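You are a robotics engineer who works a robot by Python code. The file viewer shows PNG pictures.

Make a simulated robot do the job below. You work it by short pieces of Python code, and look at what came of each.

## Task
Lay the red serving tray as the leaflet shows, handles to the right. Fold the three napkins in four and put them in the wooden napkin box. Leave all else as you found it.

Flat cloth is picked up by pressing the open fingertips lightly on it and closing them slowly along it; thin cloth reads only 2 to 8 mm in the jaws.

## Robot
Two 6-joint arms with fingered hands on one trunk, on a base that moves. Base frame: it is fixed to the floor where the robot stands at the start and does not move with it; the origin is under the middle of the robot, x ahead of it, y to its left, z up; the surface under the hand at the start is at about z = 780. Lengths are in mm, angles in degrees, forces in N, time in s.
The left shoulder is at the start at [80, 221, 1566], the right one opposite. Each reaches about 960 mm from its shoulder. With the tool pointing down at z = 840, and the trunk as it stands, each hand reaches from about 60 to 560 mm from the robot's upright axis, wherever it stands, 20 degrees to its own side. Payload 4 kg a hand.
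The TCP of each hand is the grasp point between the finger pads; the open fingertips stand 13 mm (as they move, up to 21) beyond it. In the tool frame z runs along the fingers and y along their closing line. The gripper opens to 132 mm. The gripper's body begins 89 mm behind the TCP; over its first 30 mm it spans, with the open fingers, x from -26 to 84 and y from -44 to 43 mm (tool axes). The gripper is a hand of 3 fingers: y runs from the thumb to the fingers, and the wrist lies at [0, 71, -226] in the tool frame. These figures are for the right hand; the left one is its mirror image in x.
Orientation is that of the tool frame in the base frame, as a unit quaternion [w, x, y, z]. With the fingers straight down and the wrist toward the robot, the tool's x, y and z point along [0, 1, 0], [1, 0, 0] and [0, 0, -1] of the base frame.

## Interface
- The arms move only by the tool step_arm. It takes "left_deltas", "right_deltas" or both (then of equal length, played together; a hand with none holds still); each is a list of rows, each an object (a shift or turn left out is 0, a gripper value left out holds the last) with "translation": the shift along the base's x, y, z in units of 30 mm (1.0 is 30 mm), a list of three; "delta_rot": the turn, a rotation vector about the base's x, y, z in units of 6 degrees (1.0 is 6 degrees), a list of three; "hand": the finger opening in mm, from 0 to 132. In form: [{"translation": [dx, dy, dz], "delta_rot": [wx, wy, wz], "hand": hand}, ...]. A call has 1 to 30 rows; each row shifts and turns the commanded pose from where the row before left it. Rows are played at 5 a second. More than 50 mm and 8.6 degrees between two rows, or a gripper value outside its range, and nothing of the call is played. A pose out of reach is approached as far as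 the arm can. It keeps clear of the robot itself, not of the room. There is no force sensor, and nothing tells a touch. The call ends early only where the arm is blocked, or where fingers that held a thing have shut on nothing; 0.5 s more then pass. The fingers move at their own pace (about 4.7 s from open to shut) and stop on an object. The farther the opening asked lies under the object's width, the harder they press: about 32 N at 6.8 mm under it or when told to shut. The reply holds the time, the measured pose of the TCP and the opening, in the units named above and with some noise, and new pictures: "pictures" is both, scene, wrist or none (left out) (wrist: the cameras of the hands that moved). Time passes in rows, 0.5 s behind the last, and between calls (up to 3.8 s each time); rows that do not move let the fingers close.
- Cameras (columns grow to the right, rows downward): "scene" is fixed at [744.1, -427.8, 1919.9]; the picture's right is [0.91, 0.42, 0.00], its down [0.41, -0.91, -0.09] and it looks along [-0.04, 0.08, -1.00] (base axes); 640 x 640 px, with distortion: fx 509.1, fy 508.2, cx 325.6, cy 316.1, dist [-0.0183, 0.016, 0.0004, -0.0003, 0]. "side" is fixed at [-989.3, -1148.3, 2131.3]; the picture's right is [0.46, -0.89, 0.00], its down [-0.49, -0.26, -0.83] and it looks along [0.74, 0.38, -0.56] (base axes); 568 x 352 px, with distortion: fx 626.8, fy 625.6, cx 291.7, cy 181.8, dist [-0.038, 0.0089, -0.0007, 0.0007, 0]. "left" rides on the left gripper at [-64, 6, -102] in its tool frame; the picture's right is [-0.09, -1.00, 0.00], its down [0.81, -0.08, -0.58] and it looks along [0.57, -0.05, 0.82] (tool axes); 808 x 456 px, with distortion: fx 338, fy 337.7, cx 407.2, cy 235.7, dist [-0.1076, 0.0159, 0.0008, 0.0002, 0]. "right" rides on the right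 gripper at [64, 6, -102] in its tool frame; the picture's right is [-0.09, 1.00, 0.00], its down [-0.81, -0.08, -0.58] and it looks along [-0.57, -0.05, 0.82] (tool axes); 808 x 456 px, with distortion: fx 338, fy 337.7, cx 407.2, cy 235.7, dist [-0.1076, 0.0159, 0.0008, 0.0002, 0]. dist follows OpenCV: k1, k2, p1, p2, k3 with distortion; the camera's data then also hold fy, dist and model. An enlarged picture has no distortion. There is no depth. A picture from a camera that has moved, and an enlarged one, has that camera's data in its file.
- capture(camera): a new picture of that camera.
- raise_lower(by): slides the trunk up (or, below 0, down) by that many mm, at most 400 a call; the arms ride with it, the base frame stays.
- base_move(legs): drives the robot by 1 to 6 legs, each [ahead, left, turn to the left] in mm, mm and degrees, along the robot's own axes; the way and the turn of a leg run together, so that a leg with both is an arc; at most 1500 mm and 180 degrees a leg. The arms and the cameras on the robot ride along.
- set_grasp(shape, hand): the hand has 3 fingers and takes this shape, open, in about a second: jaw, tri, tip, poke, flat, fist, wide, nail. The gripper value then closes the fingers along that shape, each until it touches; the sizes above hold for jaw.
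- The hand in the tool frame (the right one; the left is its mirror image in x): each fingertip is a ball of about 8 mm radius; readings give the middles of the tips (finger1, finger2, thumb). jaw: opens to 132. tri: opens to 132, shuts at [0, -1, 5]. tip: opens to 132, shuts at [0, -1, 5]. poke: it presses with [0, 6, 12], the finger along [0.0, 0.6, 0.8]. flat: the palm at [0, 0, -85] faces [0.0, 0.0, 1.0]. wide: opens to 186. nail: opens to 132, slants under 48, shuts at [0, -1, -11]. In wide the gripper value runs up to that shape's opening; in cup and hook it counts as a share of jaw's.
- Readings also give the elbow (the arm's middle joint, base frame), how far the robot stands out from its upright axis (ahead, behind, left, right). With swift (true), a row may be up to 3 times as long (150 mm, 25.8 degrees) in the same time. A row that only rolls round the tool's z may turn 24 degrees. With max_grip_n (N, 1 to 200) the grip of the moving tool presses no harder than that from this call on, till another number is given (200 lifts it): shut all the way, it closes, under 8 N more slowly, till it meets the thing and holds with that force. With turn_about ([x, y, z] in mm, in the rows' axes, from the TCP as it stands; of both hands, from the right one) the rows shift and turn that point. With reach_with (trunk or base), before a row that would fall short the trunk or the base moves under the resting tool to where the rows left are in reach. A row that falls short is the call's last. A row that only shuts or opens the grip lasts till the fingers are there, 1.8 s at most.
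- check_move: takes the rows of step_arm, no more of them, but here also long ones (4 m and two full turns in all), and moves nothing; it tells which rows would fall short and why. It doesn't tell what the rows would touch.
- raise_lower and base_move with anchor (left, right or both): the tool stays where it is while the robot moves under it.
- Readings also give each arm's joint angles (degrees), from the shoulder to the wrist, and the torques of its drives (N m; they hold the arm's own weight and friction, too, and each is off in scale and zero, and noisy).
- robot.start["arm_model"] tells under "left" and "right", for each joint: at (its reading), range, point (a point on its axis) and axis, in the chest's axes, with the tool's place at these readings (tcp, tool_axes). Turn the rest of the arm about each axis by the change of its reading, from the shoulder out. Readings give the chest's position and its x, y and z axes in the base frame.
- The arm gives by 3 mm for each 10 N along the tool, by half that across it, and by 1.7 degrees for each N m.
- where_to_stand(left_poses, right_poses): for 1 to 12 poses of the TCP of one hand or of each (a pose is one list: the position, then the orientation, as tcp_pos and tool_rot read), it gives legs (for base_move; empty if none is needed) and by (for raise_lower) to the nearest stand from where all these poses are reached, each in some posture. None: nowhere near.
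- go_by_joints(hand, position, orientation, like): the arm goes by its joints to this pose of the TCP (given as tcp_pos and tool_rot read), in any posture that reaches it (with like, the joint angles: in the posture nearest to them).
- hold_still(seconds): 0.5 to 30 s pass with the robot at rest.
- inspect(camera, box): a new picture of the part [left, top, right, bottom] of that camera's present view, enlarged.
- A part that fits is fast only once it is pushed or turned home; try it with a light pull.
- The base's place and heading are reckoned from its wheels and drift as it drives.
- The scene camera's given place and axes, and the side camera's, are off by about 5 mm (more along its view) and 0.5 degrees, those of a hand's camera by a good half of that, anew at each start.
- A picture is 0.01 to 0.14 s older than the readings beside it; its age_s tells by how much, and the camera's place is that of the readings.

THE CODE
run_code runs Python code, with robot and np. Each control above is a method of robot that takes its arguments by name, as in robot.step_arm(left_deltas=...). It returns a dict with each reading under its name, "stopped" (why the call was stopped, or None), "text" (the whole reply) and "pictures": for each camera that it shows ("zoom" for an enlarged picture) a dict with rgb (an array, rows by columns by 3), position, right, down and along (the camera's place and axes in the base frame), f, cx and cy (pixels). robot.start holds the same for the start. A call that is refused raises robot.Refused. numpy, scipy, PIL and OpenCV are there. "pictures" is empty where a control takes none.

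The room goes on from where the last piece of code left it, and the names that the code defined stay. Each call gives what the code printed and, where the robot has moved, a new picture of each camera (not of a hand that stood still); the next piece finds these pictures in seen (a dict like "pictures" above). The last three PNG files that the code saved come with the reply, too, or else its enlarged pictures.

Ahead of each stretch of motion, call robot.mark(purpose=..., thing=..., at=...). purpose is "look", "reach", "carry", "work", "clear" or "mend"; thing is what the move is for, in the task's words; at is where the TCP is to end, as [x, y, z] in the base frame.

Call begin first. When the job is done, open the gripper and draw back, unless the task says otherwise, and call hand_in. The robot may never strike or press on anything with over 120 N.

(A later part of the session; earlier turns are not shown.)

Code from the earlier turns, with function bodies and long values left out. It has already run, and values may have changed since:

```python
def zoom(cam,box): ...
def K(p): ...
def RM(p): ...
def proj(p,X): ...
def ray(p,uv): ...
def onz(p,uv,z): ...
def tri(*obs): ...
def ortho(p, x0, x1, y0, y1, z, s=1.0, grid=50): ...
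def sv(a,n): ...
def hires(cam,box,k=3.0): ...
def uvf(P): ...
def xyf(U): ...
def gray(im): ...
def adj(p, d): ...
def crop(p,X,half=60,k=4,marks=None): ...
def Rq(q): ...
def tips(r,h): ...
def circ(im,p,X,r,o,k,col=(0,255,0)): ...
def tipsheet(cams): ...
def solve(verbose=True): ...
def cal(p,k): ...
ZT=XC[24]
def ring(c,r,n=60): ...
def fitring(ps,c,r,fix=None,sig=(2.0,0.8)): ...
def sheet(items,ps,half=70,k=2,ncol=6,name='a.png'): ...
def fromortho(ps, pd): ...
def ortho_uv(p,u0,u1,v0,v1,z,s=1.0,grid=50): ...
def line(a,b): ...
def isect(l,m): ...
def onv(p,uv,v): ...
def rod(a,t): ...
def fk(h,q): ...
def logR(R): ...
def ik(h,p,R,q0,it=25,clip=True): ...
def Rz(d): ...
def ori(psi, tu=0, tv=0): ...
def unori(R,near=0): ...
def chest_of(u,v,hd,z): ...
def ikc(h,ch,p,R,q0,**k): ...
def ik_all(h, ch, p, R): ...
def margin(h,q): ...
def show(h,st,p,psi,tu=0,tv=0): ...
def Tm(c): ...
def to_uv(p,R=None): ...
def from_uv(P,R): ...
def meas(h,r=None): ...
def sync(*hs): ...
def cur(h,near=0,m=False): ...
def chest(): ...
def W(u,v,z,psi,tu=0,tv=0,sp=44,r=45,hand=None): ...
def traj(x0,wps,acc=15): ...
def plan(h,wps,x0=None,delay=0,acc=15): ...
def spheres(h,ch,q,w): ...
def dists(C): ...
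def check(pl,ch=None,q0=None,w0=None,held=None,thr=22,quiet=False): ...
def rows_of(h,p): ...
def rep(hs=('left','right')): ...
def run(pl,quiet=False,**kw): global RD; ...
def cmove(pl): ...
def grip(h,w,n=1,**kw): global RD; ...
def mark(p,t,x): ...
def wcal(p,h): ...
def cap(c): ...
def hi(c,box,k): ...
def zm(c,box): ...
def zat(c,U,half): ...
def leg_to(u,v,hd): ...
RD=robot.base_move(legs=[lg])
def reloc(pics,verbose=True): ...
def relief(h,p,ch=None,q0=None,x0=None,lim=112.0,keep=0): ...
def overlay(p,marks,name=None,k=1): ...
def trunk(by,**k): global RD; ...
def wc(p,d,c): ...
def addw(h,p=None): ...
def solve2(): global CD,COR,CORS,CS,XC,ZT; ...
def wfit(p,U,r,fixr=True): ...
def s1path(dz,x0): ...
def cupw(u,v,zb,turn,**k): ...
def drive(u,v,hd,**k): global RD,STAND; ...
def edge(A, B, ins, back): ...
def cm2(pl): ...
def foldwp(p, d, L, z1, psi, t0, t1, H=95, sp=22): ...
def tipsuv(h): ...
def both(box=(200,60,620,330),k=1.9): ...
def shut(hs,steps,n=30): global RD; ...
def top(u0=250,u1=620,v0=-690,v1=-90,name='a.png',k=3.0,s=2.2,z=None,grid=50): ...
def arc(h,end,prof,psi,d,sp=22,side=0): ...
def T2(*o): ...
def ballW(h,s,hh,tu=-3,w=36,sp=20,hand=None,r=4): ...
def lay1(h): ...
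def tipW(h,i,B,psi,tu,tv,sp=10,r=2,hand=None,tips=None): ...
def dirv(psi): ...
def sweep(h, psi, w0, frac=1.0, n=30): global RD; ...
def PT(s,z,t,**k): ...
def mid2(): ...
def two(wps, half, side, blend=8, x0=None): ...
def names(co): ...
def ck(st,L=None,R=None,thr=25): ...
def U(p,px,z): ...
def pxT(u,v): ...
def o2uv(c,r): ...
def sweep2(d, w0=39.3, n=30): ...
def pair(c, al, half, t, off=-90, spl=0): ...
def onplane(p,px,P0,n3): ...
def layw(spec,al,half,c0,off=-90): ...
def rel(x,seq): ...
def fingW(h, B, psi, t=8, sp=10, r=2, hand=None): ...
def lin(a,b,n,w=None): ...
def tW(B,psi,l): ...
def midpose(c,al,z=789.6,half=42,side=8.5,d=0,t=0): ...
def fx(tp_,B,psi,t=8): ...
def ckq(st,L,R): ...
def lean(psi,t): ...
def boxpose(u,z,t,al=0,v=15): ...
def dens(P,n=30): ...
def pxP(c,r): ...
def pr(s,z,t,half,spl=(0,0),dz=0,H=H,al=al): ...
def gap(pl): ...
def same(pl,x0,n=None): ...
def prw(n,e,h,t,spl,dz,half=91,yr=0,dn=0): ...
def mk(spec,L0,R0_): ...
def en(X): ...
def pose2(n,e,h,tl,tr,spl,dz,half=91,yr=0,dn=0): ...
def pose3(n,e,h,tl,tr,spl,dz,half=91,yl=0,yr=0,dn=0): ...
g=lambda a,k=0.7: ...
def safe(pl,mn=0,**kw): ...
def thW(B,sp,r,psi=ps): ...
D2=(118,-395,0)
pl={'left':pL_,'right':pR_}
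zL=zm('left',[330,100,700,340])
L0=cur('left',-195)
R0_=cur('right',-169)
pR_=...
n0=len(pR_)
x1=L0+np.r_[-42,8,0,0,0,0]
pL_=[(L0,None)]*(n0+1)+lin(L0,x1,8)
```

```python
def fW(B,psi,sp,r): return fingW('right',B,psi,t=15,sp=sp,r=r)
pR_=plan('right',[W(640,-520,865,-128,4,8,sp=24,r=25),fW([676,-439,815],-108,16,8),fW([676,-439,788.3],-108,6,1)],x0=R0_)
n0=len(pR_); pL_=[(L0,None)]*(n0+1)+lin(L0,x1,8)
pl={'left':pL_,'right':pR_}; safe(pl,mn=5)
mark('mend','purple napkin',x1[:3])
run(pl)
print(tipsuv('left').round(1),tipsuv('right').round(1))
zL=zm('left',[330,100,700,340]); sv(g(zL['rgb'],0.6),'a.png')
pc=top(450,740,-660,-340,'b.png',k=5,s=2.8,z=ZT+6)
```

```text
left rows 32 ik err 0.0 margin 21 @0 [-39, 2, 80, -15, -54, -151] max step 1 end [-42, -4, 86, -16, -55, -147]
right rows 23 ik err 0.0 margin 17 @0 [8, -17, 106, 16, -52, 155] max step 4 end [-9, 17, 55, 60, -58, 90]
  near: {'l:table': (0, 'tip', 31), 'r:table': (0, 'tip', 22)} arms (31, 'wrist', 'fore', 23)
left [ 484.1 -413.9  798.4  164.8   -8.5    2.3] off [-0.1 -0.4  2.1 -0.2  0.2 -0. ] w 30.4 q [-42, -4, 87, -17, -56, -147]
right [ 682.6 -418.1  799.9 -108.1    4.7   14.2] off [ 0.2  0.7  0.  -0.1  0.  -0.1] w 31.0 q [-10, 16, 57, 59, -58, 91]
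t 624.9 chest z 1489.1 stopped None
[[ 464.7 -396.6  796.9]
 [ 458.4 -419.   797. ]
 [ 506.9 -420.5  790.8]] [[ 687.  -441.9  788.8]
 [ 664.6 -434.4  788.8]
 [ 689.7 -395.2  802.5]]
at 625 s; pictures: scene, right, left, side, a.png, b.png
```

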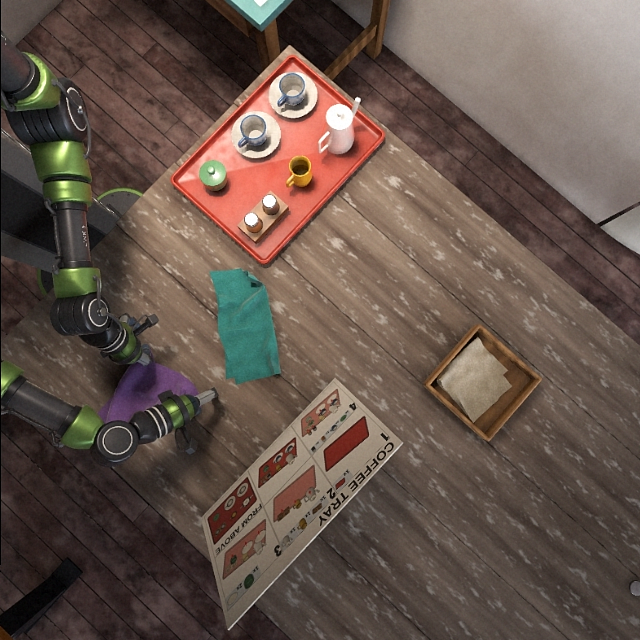

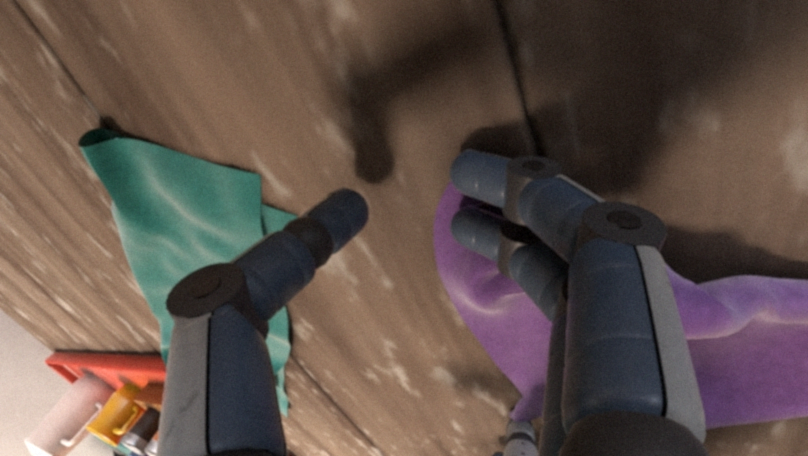

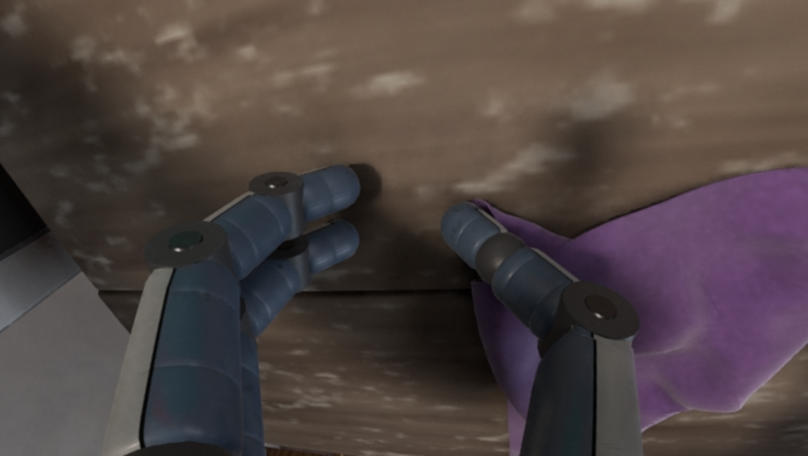

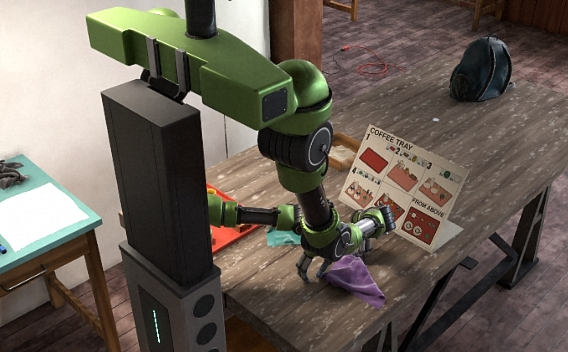

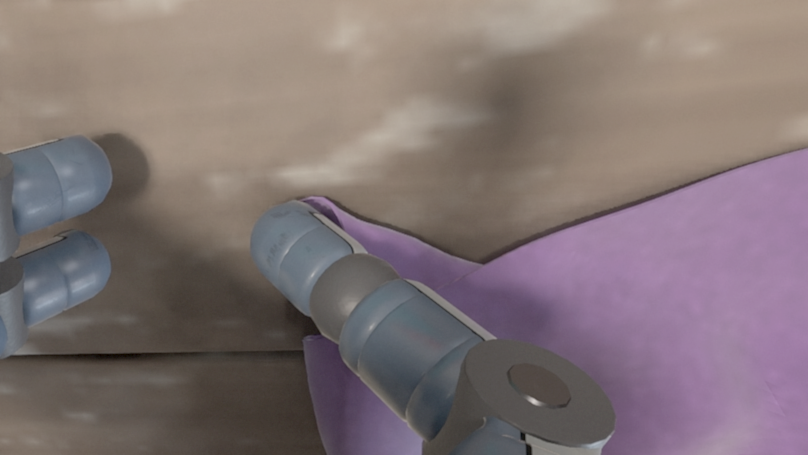

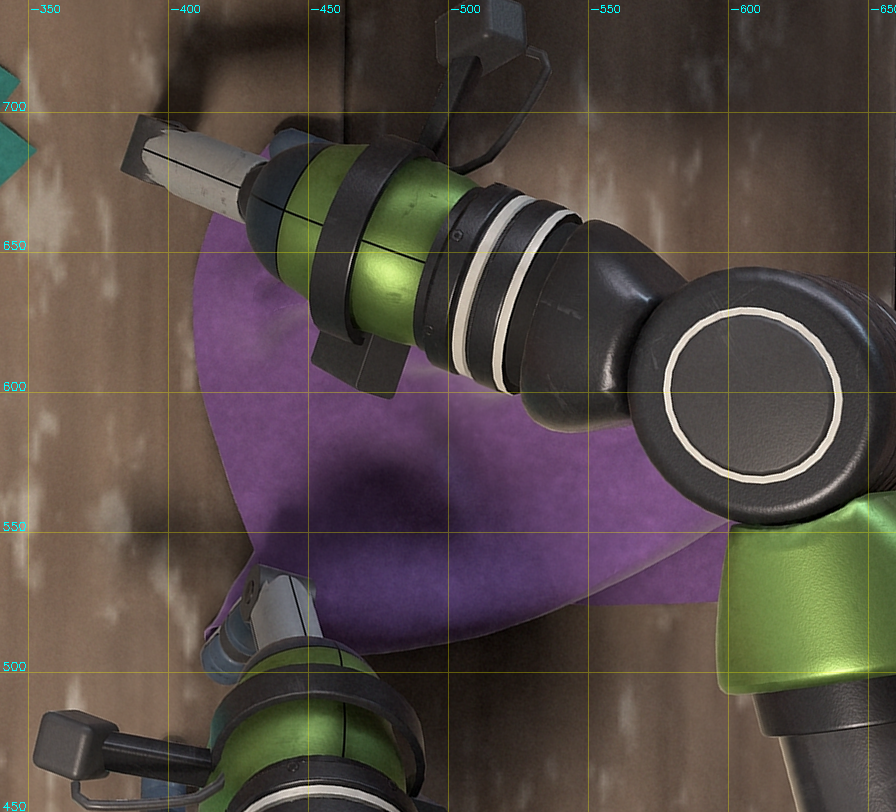

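```python
L0=cur('left',-195); x1=L0+np.r_[-26,30,0,0,0,0]
pl={'left':lin(L0,x1,8)}; safe({**pl,'right':[(cur('right',-108),None)]})
mark('mend','purple napkin',x1[:3])
run(pl)
print(tipsuv('left').round(1))
zL=zm('left',[330,130,700,400]); sv(g(zL['rgb'],0.6),'a.png')
pc=top(430,720,-660,-340,'b.png',k=5,s=2.8,z=ZT+6)
zs=zat('side',[520,-500,790],32); sv(g(zs['rgb']),'c.png')
```

```text
left rows 8 ik err 0.0 margin 24 @7 [-41, -10, 92, -16, -55, -148] max step 1 end [-41, -10, 92, -16, -55, -148]
right rows 1 ik err 0.0 margin 39 @0 [-9, 16, 55, 60, -58, 90] max step 1 end [-9, 16, 55, 60, -58, 90]
  near: {'l:table': (0, 'tip', 0), 'r:table': (0, 'tip', 0)} arms (50, 'wrist', 'fore', 0)
left [ 459.1 -384.2  798.4  164.7   -8.5    2.2] off [ 0.9 -0.7  2.1 -0.3  0.1 -0.1] w 30.1 q [-41, -10, 93, -16, -55, -148]
t 627.0 chest z 1489.1 stopped None
[[ 439.8 -366.9  796.9]
 [ 433.4 -389.3  797.1]
 [ 481.9 -390.9  790.8]]
at 627 s; pictures: scene, left, side, a.png, b.png, c.png
```

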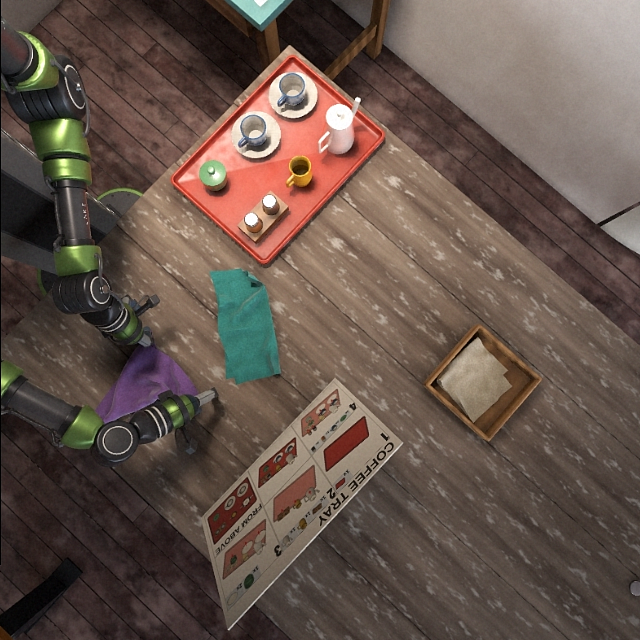

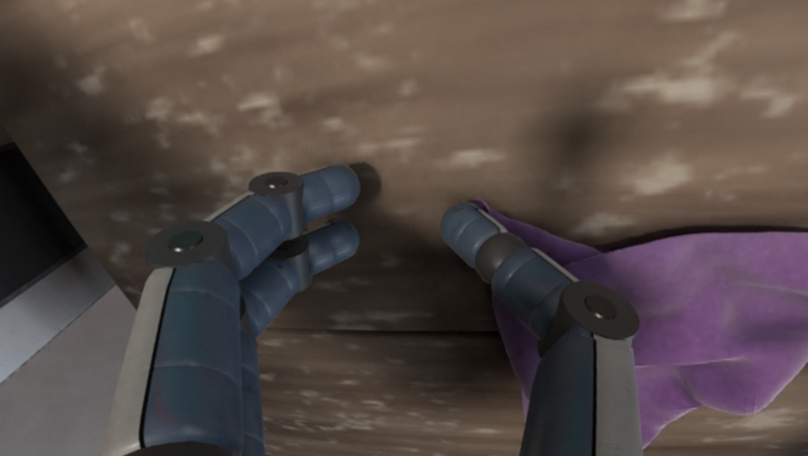

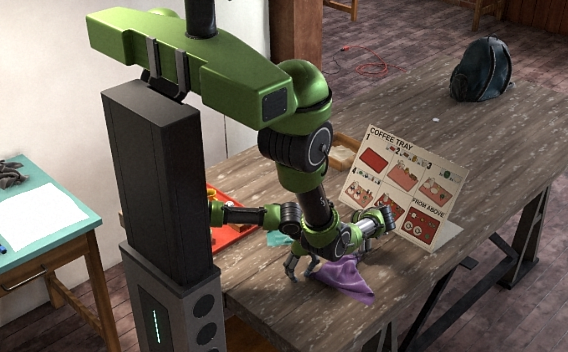

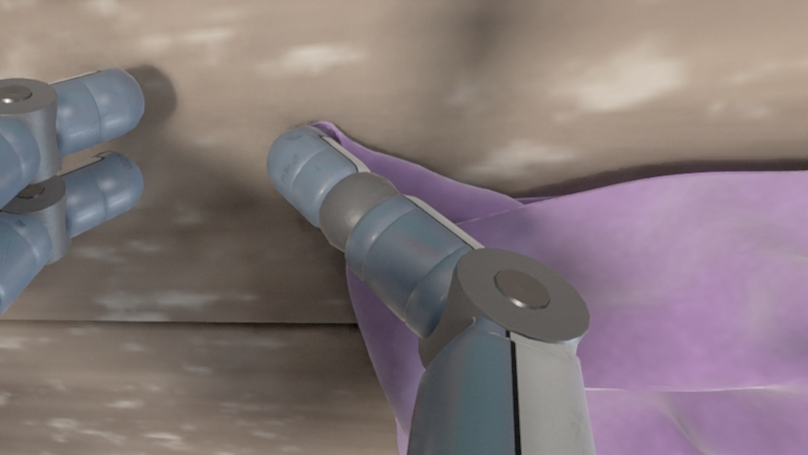

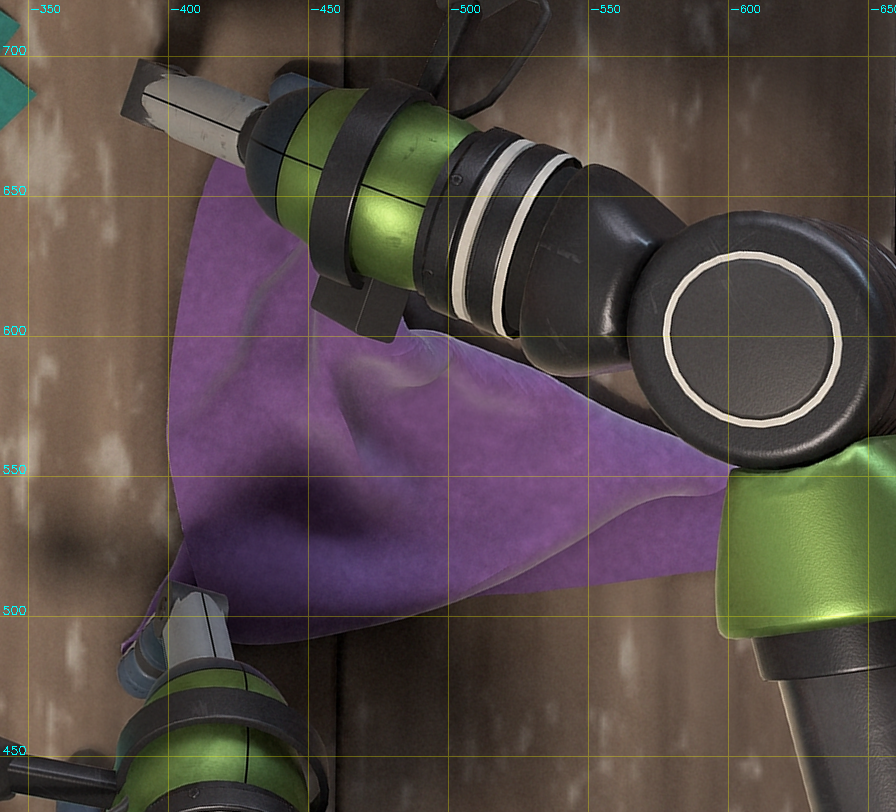

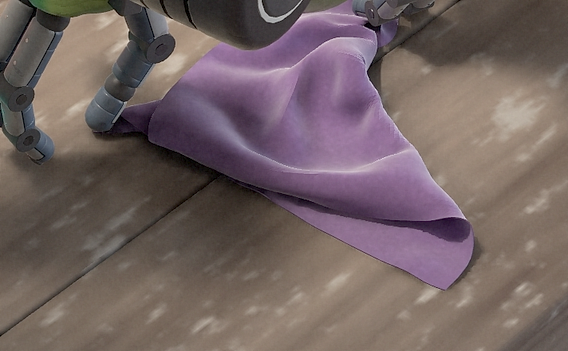

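```python
L0=cur('left',-195); R0_=cur('right',-108)
pL_=plan('left',[W(458,-382,822,-195,-8,2,sp=8,r=8),W(452,-300,850,-188,-4,-8,sp=16,r=2)],x0=L0)
pR_=plan('right',[W(680,-420,835,-110,4,12,sp=10,r=12),W(580,-445,862,-128,2,4,sp=20,r=25),W(500,-440,835,-140,0,0,sp=14,r=2,hand=24)],x0=R0_)
pl={'left':pL_,'right':pR_}; safe(pl,mn=5); cm2(pl); print(len(pL_),len(pR_))
```

```text
left rows 10 ik err 0.0 margin 11 @9 [-23, -24, 111, -3, -49, -161] max step 4 end [-23, -24, 111, -3, -49, -161]
right rows 16 ik err 0.0 margin 10 @15 [-27, -14, 101, 12, -48, 162] max step 6 end [-27, -14, 101, 12, -48, 162]
  near: {'l:table': (5, 'tip', 0), 'r:table': (6, 'tip', 0)} arms (75, 'fing', 'fing', 15)
every row is in reach
left fingertips at the last pose, as now bent (base frame): [[333.0, -400.0, 845.0], [323.0, -422.0, 848.0], [370.0, -430.0, 845.0]]
right fingertips at the last pose, as now bent (base frame): [[338.0, -587.0, 829.0], [329.0, -565.0, 829.0], [377.0, -557.0, 830.0]]
10 16
at 627 s; pictures: scene, side
```

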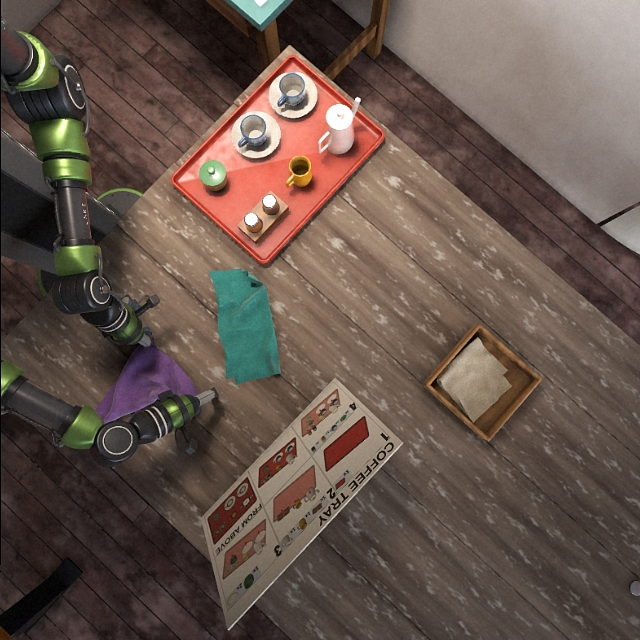

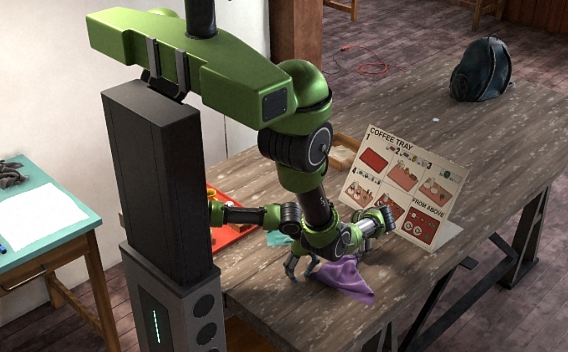

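```python
mark('mend','purple napkin',[500,-440,835])
run(pl)
zL=zm('left',[330,230,650,456]); sv(g(zL['rgb'],0.6),'a.png')
zR=zm('right',[230,40,600,320]); T=tipsuv('right'); T[:,2]=792; sv(overlay({**zR,'rgb':g(zR['rgb'],0.8)},list(T)),'b.png')
pc=top(430,720,-660,-340,'c.png',k=5,s=2.8,z=ZT+6)
```

```text
left [ 451.7 -300.3  850.9  172.1   -4.1   -7.6] off [-0.3 -0.3  0.9  0.1 -0.1  0.4] w 31.0 q [-23, -24, 112, -4, -50, -160]
right [ 499.7 -439.5  834.5 -140.    -0.1    0.1] off [-0.3  0.5 -0.5 -0.  -0.1  0.1] w 23.2 q [-27, -15, 102, 11, -48, 163]
t 631.3 chest z 1489.1 stopped None
at 631 s; pictures: scene, right, left, side, a.png, b.png, c.png
```

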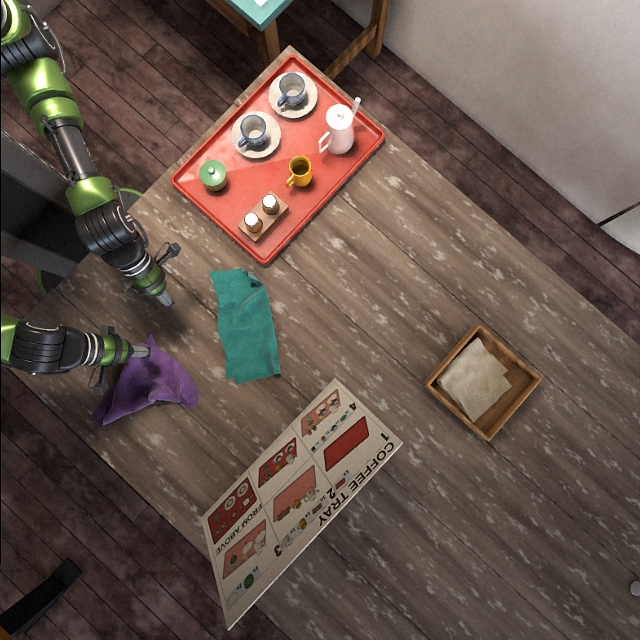

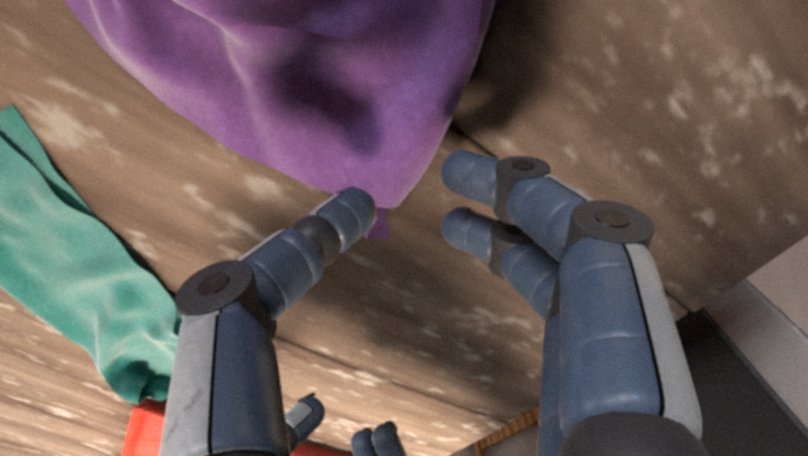

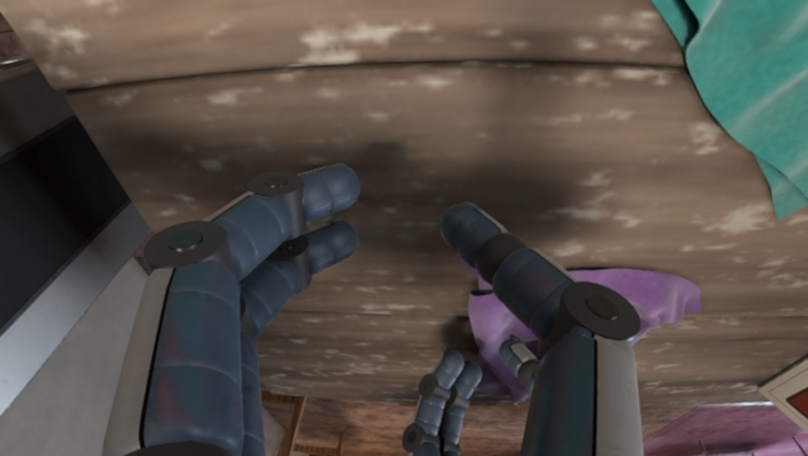

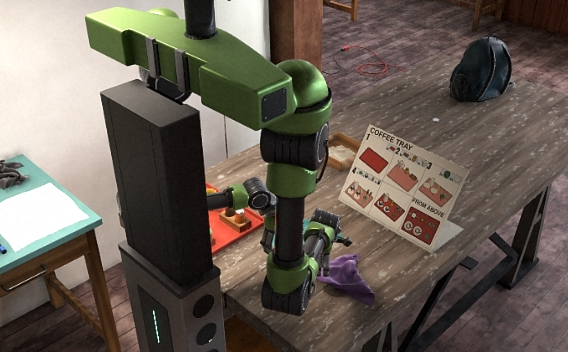

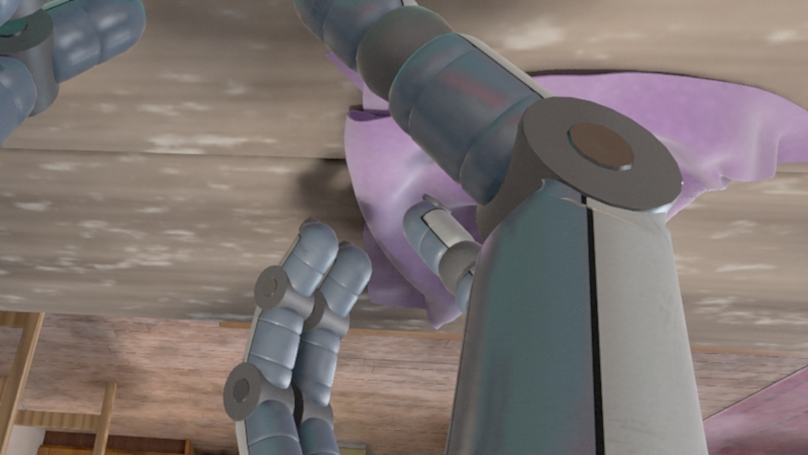

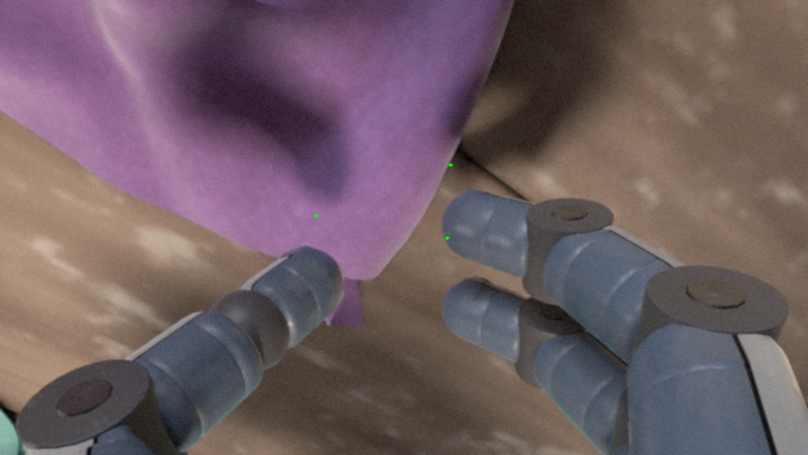

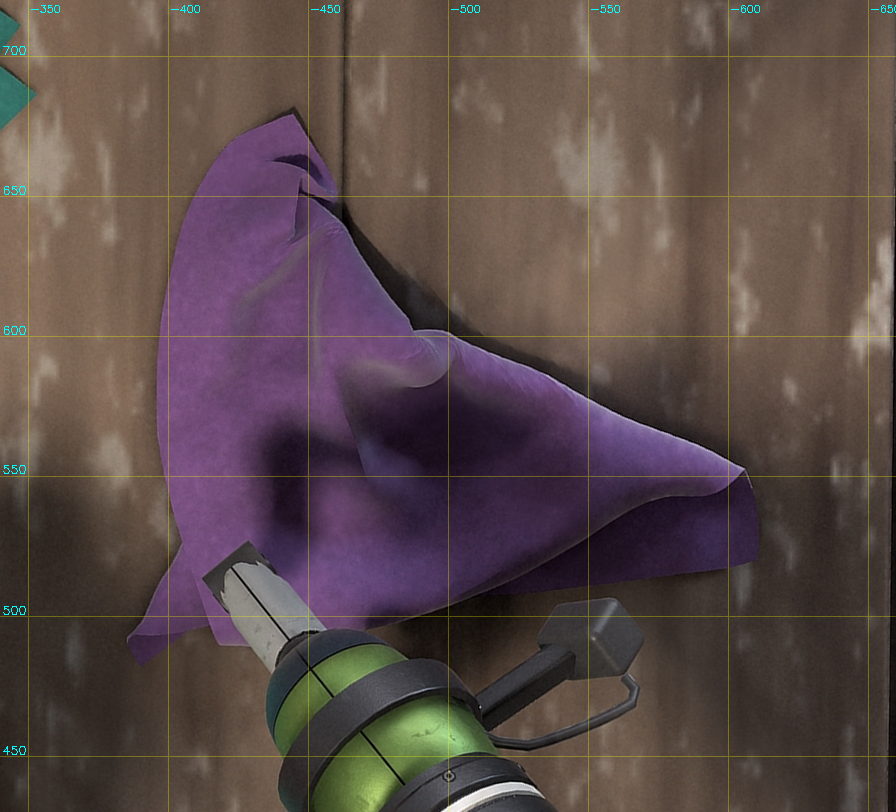

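```python
def pxo(p,c,r,u1,v1,s,z): return proj(p,xyf([[u1-r/s,v1-c/s,z]]))[0]
fe=pxo(pc,219,645,720,-340,2.8,ZT+6)
zL2=zm('left',[455,255,545,345]); sv(g(zL2['rgb'],0.6),'a.png')
print(T2((zL,[347,118]),(zR,[375,278])),T2((zL,[347,118]),(pc,fe)),T2((zR,[375,278]),(pc,fe)))
print('Dc',T2((zR,[363,325]),(pc,pxo(pc,143,664,720,-340,2.8,ZT+6))))
eL=dens([(347,118),(345,150),(352,190),(368,230),(400,270),(425,295)],10)
for a in [(395,255),(420,218),(445,172),(470,115),(495,55)]:
    best=sorted(((max(T2((zR,a),(zL,b))[1]),i) for i,b in enumerate(eL)))[0]; print(a,eL[best[1]].round(),T2((zR,a),(zL,eL[best[1]])))
eC=dens([pxo(pc,c,r,720,-340,2.8,ZT+6) for c,r in [(219,645),(200,590),(182,540),(165,490),(157,420),(160,340),(175,250)]],10)
for a in [(275,255),(200,225),(120,190),(50,145)]:
    best=sorted(((max(T2((zR,a),(pc,b))[1]),i) for i,b in enumerate(eC)))[0]; print('rim',a,T2((zR,a),(pc,eC[best[1]])))
```

```text
(array([ 488.9, -418. ,  792.5]), [0.3, 0.3]) (array([ 490. , -417.8,  792. ]), [0.9, 0.9]) (array([ 489.5, -417.6,  791.4]), [1.1, 1.1])
Dc (array([ 479.1, -392.5,  781. ]), [1.5, 1.5])
(395, 255) [345. 144.] (array([ 489.2, -430.3,  795.8]), [0.1, 0.1])
(420, 218) [351. 182.] (array([ 492.1, -447.2,  802.8]), [0.0, 0.0])
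(445, 172) [352. 190.] (array([ 493.8, -460.7,  798.4]), [0.4, 0.4])
(470, 115) [352. 190.] (array([ 495.5, -475.3,  789.6]), [0.5, 0.5])
(495, 55) [352. 190.] (array([ 497.5, -490.5,  780.4]), [0.4, 0.4])
rim (275, 255) (array([ 519.8, -407.2,  793.2]), [0.2, 0.2])
rim (200, 225) (array([ 544.4, -399.3,  786.2]), [0.1, 0.1])
rim (120, 190) (array([ 569.5, -396.3,  786.3]), [0.1, 0.1])
rim (50, 145) (array([ 591.7, -397.4,  784.4]), [0.4, 0.4])
at 631 s; pictures: a.png
```

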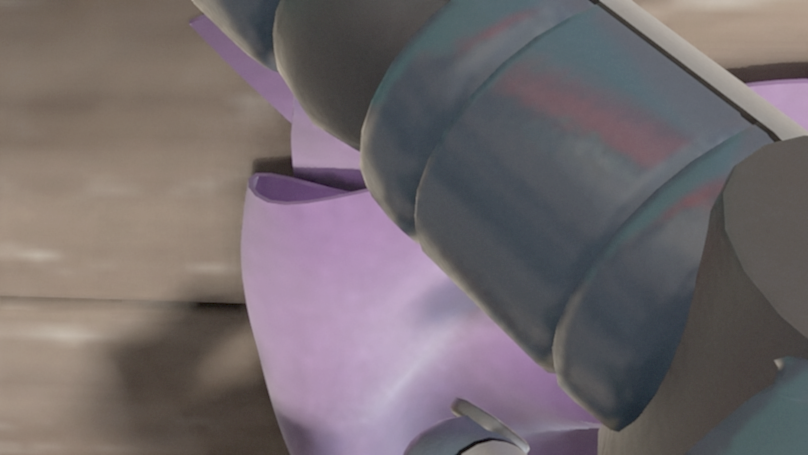

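```python
R0_=cur('right',-140); ps_=-144; dd=dirv(ps_+180)
T0=np.array([520,-428.])-dd*26.0
pR_=[(a,34.) for a,_ in plan('right',[W(*T0,816,ps_,0,0,sp=9,r=5),W(*T0,799.5,ps_,0,0,sp=5,r=1)],x0=R0_)]
safe({'right':pR_,'left':[(cur('left',-188),None)]})
mark('mend','purple napkin',[*T0,799.5])
run({'right':pR_})
print(tipsuv('right').round(1))
z1_=zm('right',[280,100,560,300]); 
sweep2({'right':(ps_,0.45)},w0=34)
print(tipsuv('right').round(1))
z2_=zm('right',[280,100,560,300]); sv(np.vstack([z1_['rgb'],z2_['rgb']]),'a.png')
zL2=zm('left',[420,250,560,380]); sv(g(zL2['rgb'],0.6),'b.png')
```

```text
left rows 1 ik err 0.0 margin 11 @0 [-23, -24, 111, -3, -50, -161] max step 1 end [-23, -24, 111, -3, -50, -161]
right rows 7 ik err 0.0 margin 5 @3 [-27, -14, 97, 8, -44, 167] max step 2 end [-27, -14, 94, 9, -42, 167]
  near: {'r:table': (4, 'tip', 6)} arms (76, 'palm', 'palm', 0)
right [ 498.7 -442.8  798.8 -143.7    0.    -0.3] off [-0.3  0.5 -0.7  0.3  0.  -0.3] w 33.5 q [-28, -14, 95, 8, -42, 168]
t 633.2 chest z 1489.1 stopped None
[[ 485.4 -467.6  793.8]
 [ 471.5 -448.6  793.6]
 [ 519.4 -427.4  794.4]]
right [ 504.4 -439.1  799.6 -143.7    0.    -0.3] off [-0.2  0.1 -1.1  0.3  0.  -0.3] w 7.4 q [-28, -13, 94, 8, -42, 168]
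t 635.8 chest z 1489.1 stopped None
[(7.1, [[12.1, 5.5, 2.8], [-12.0, 6.3, 1.2], [-0.7, -3.0, -1.0]])] None
right [ 504.4 -439.1  799.7 -143.7    0.1   -0.1] off [-0.2  0.1 -1.   0.3  0.1 -0.1] w 7.1 q [-28, -13, 94, 8, -42, 168]
t 636.1 chest z 1489.1 stopped None
[[ 507.1 -452.1  796.9]
 [ 492.2 -433.1  798.5]
 [ 506.4 -436.7  800.7]]
at 636 s; pictures: scene, right, side, a.png, b.png
```

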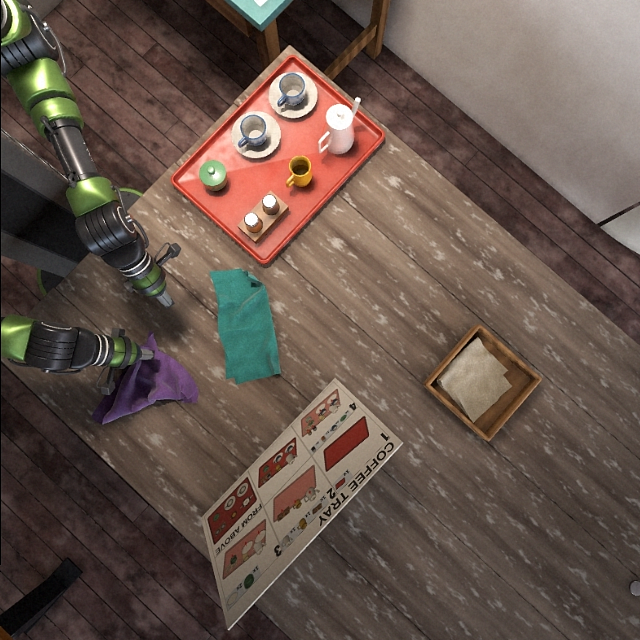

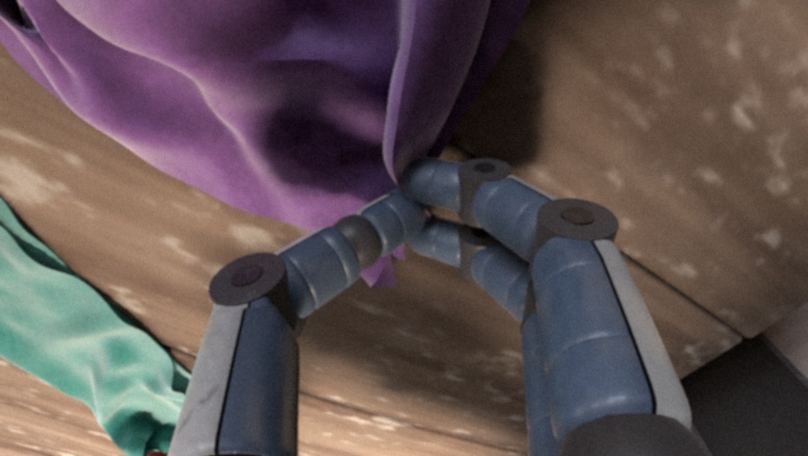

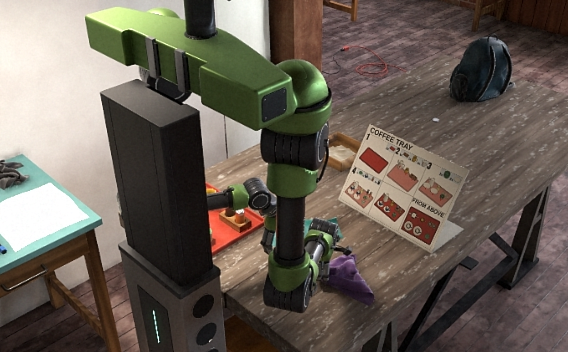

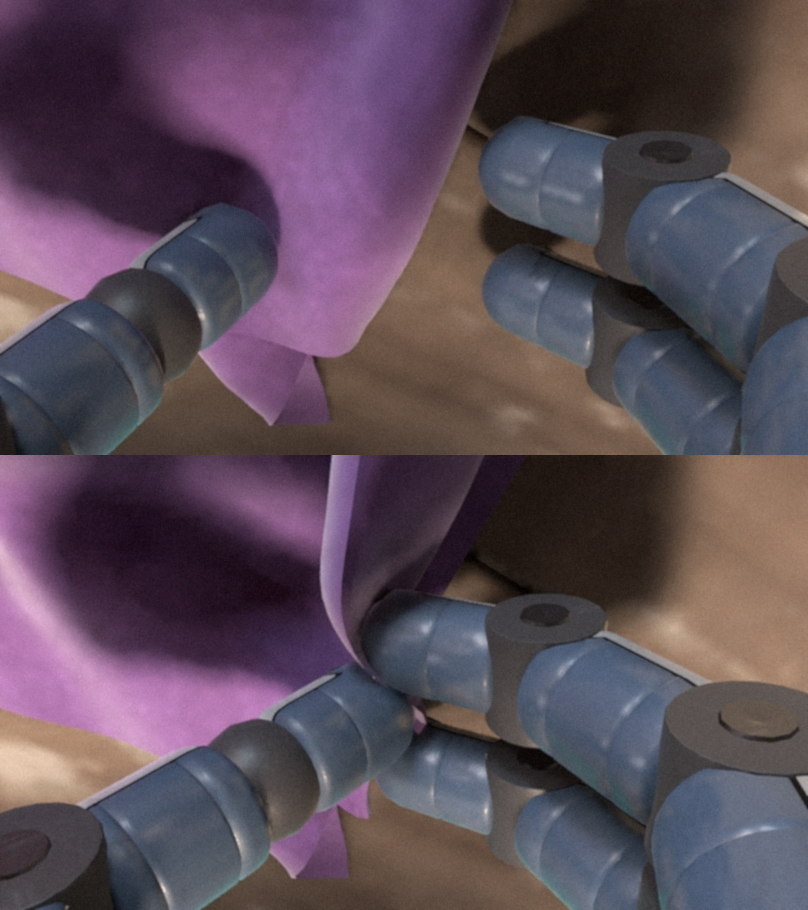

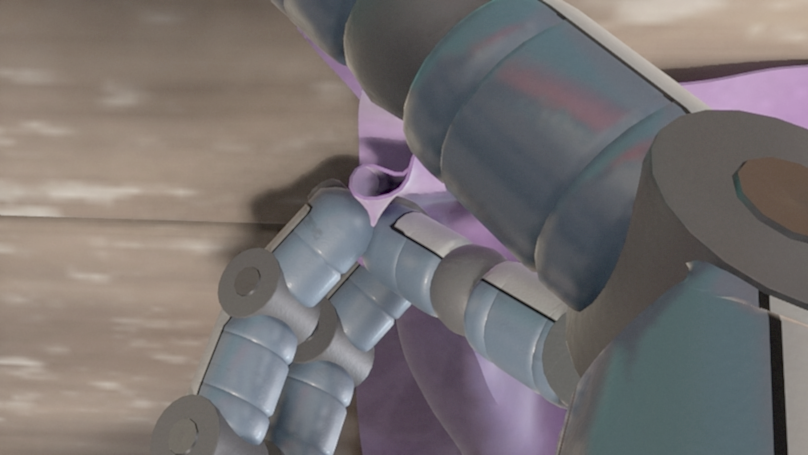

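```python
R0_=cur('right',-144); L0=cur('left',-188)
pR_=plan('right',[W(512,-445,835,-143,0,0,sp=8,r=12),W(555,-478,888,-138,0,0,sp=13,r=25),W(625,-528,905,-130,-2,2,sp=13,r=2)],x0=R0_)
pL_=plan('left',[thW([485,-388,818],9,2)],x0=L0,delay=6)
pl={'left':pL_,'right':pR_}; safe(pl,mn=5); print(len(pL_),len(pR_))
mark('mend','purple napkin',[735,-610,806])
run(pl)
print(RD['right_fingertips'])
zL=zm('left',[330,100,808,420]); sv(g(zL['rgb'],0.6),'a.png')
zs=zat('side',[600,-510,820],42); sv(g(zs['rgb']),'b.png')
pc=top(430,760,-660,-340,'c.png',k=5,s=2.6,z=ZT+4)
```

```text
left rows 17 ik err 0.0 margin 11 @0 [-23, -24, 111, -3, -50, -161] max step 2 end [-40, -10, 97, -15, -60, -150]
right rows 18 ik err 0.0 margin 5 @0 [-27, -13, 95, 9, -43, 167] max step 3 end [-3, 2, 96, 31, -73, 132]
  near: {'r:table': (11, 'tip', 0)} arms (81, 'palm', 'palm', 1)
17 18
left [ 462.5 -383.2  825.7  164.9   -8.7    2.4] off [ 0.4 -1.7 -0.  -0.1 -0.   0.1] w 31.0 q [-41, -11, 98, -15, -60, -150]
right [ 625.  -528.1  904.2 -130.2   -1.8    2. ] off [ 0.  -0.1 -0.8 -0.2  0.2  0. ] w 7.1 q [-4, 1, 97, 31, -72, 132]
t 640.1 chest z 1489.1 stopped None
[[12.1, 5.5, 2.8], [-12.0, 6.3, 1.2], [-0.7, -3.0, -1.0]]
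at 640 s; pictures: scene, right, left, side, a.png, b.png, c.png
```

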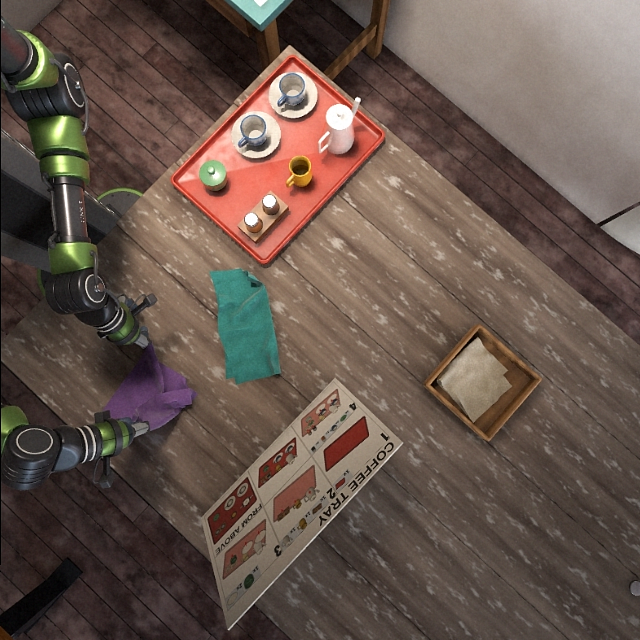

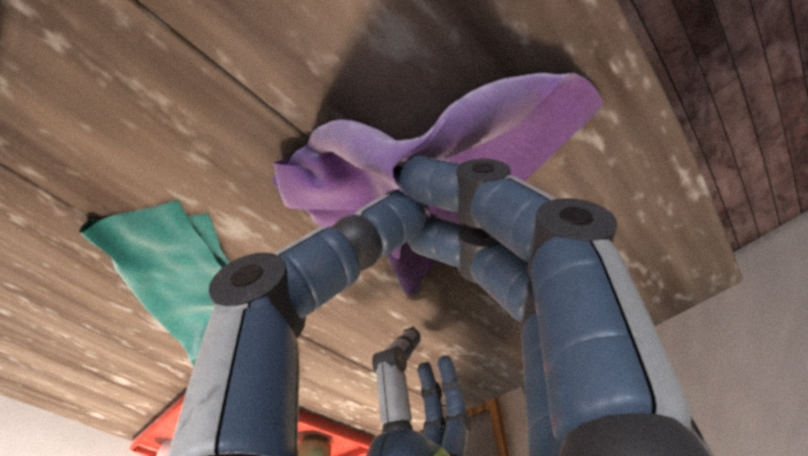

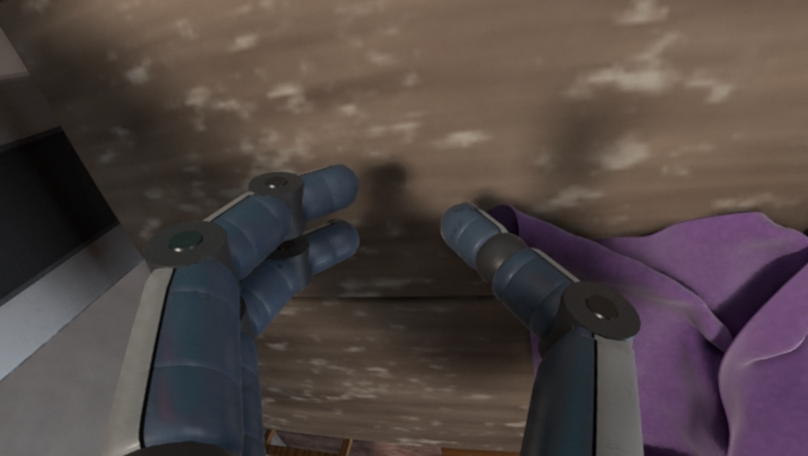

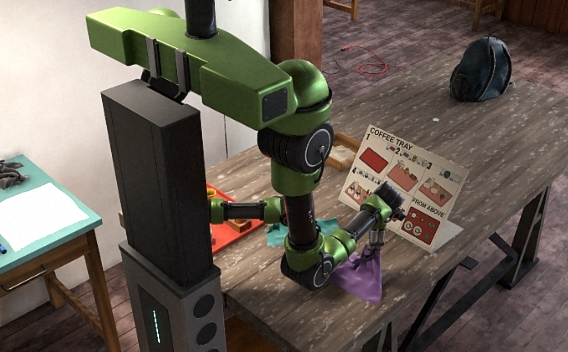

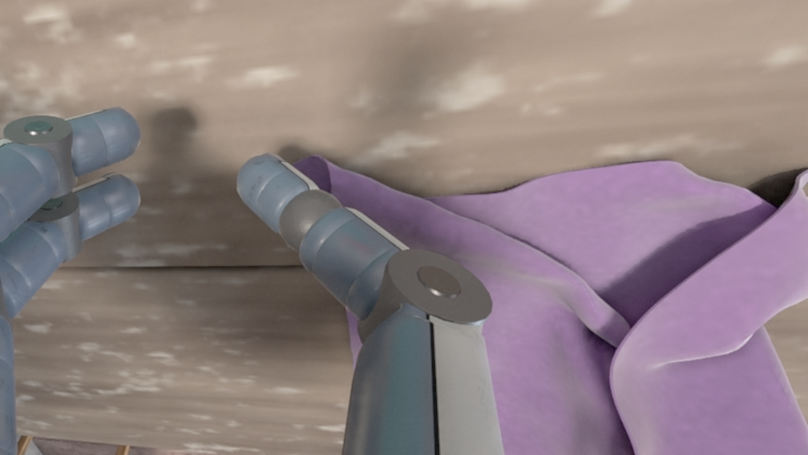

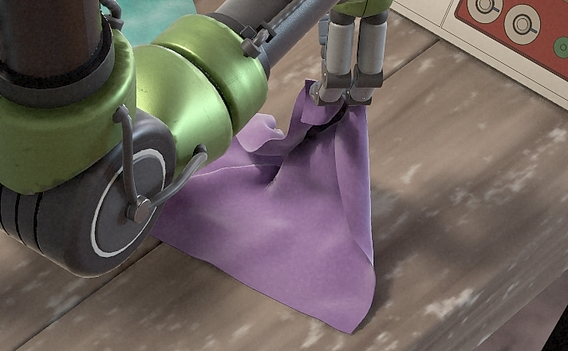

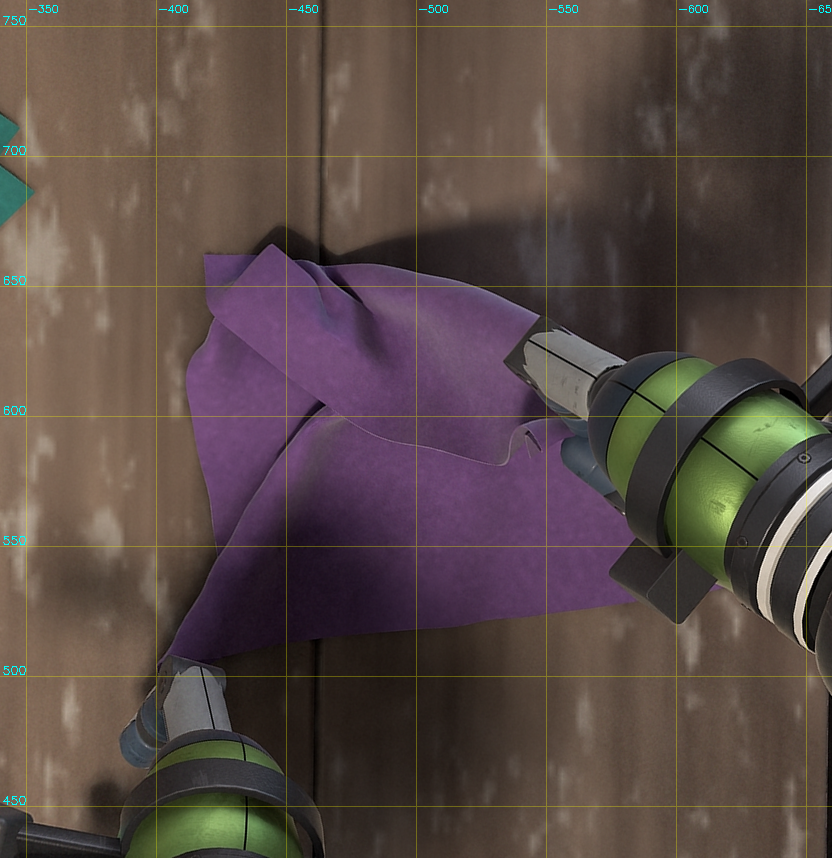

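```python
zR=zm('right',[360,240,470,320]); sv(g(zR['rgb'],0.6),'a.png')
zL2=zm('left',[460,180,620,300]); sv(g(zL2['rgb'],0.55),'b.png')
zc=zat('scene',[520,-415,785],22); sv(g(zc['rgb'],0.55),'c.png')
```

```text
at 640 s; pictures: a.png, b.png, c.png
```

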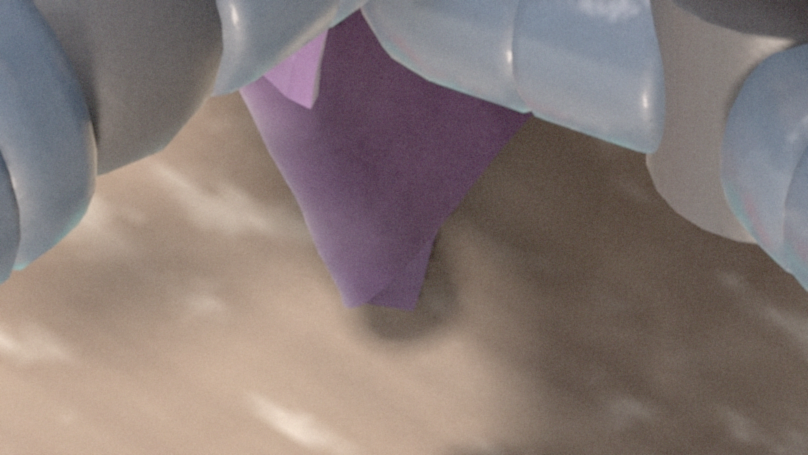

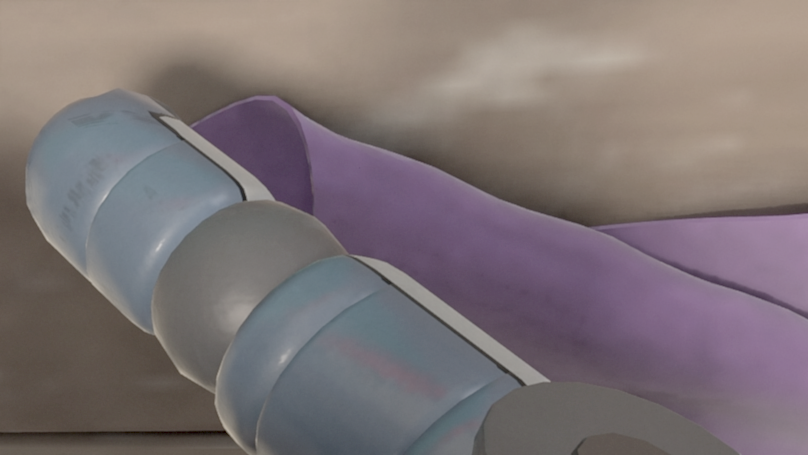

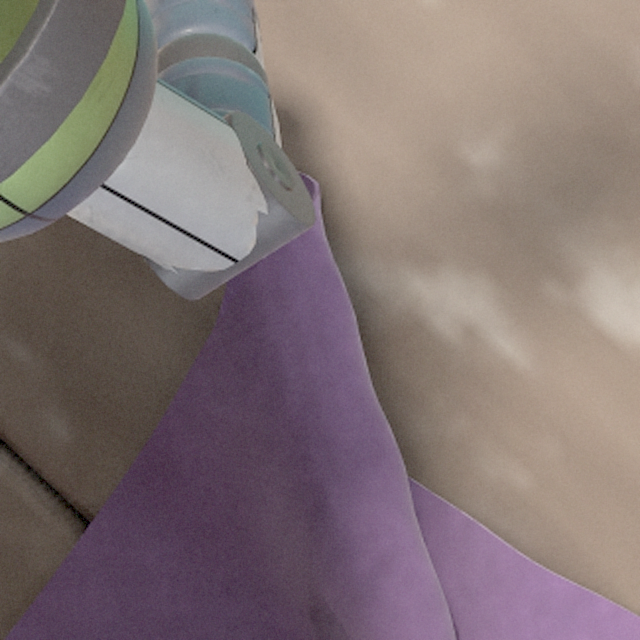

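```python
R0_=cur('right',-130); L0=cur('left',-195)
def thL(B,sp,r,psi=-190,t=15): return tipW('left',2,B,psi,*(dirv(psi)*t),sp=sp,r=r)
pL_=plan('left',[thL([574,-423,815],16,10),thL([576,-425,788.6],6,1)],x0=L0)
pR_=plan('right',[W(655,-555,880,-130,-6,6,sp=10,r=20),W(697,-592,822,-130,-10,10,sp=10,r=6),W(702,-597,812,-130,-10,10,sp=5,r=1)],x0=R0_,delay=len(pL_)-3)
pl={'left':pL_,'right':pR_}; safe(pl,mn=5); print(len(pL_),len(pR_))
mark('mend','purple napkin',[702,-597,812])
run(pl)
print(RD['right_fingertips'],tipsuv('left').round(1))
zR=zm('right',[150,40,700,400]); sv(g(zR['rgb'],0.8),'a.png')
zs=zat('side',[610,-510,800],42); sv(g(zs['rgb']),'b.png')
pc=top(450,780,-660,-340,'c.png',k=5,s=2.6,z=ZT+4)
```

```text
left rows 11 ik err 0.0 margin 20 @4 [-36, 3, 84, -12, -63, -152] max step 4 end [-35, 9, 72, -12, -59, -151]
right rows 24 ik err 0.0 margin 32 @23 [9, 25, 48, 46, -67, 110] max step 5 end [9, 25, 48, 46, -67, 110]
  near: {'l:table': (0, 'tip', 10), 'r:table': (14, 'tip', 23)} arms (30, 'wrist', 'palm', 7)
11 24
left [ 553.9 -422.5  800.6  169.8  -14.5    2.6] off [ 0.3 -1.9  1.8 -0.2  0.3 -0. ] w 30.4 q [-36, 8, 73, -12, -59, -150]
right [ 702.  -597.   810.8 -130.1   -9.9    9.9] off [-0.   0.  -1.2 -0.1  0.1 -0.1] w 6.8 q [9, 24, 50, 45, -67, 111]
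t 645.9 chest z 1489.1 stopped None
[[12.1, 5.5, 2.8], [-12.0, 6.3, 1.2], [-0.7, -3.0, -1.0]] [[ 533.1 -407.   801.5]
 [ 528.8 -429.9  801.7]
 [ 576.4 -427.   790.6]]
at 646 s; pictures: scene, right, left, side, a.png, b.png, c.png
```

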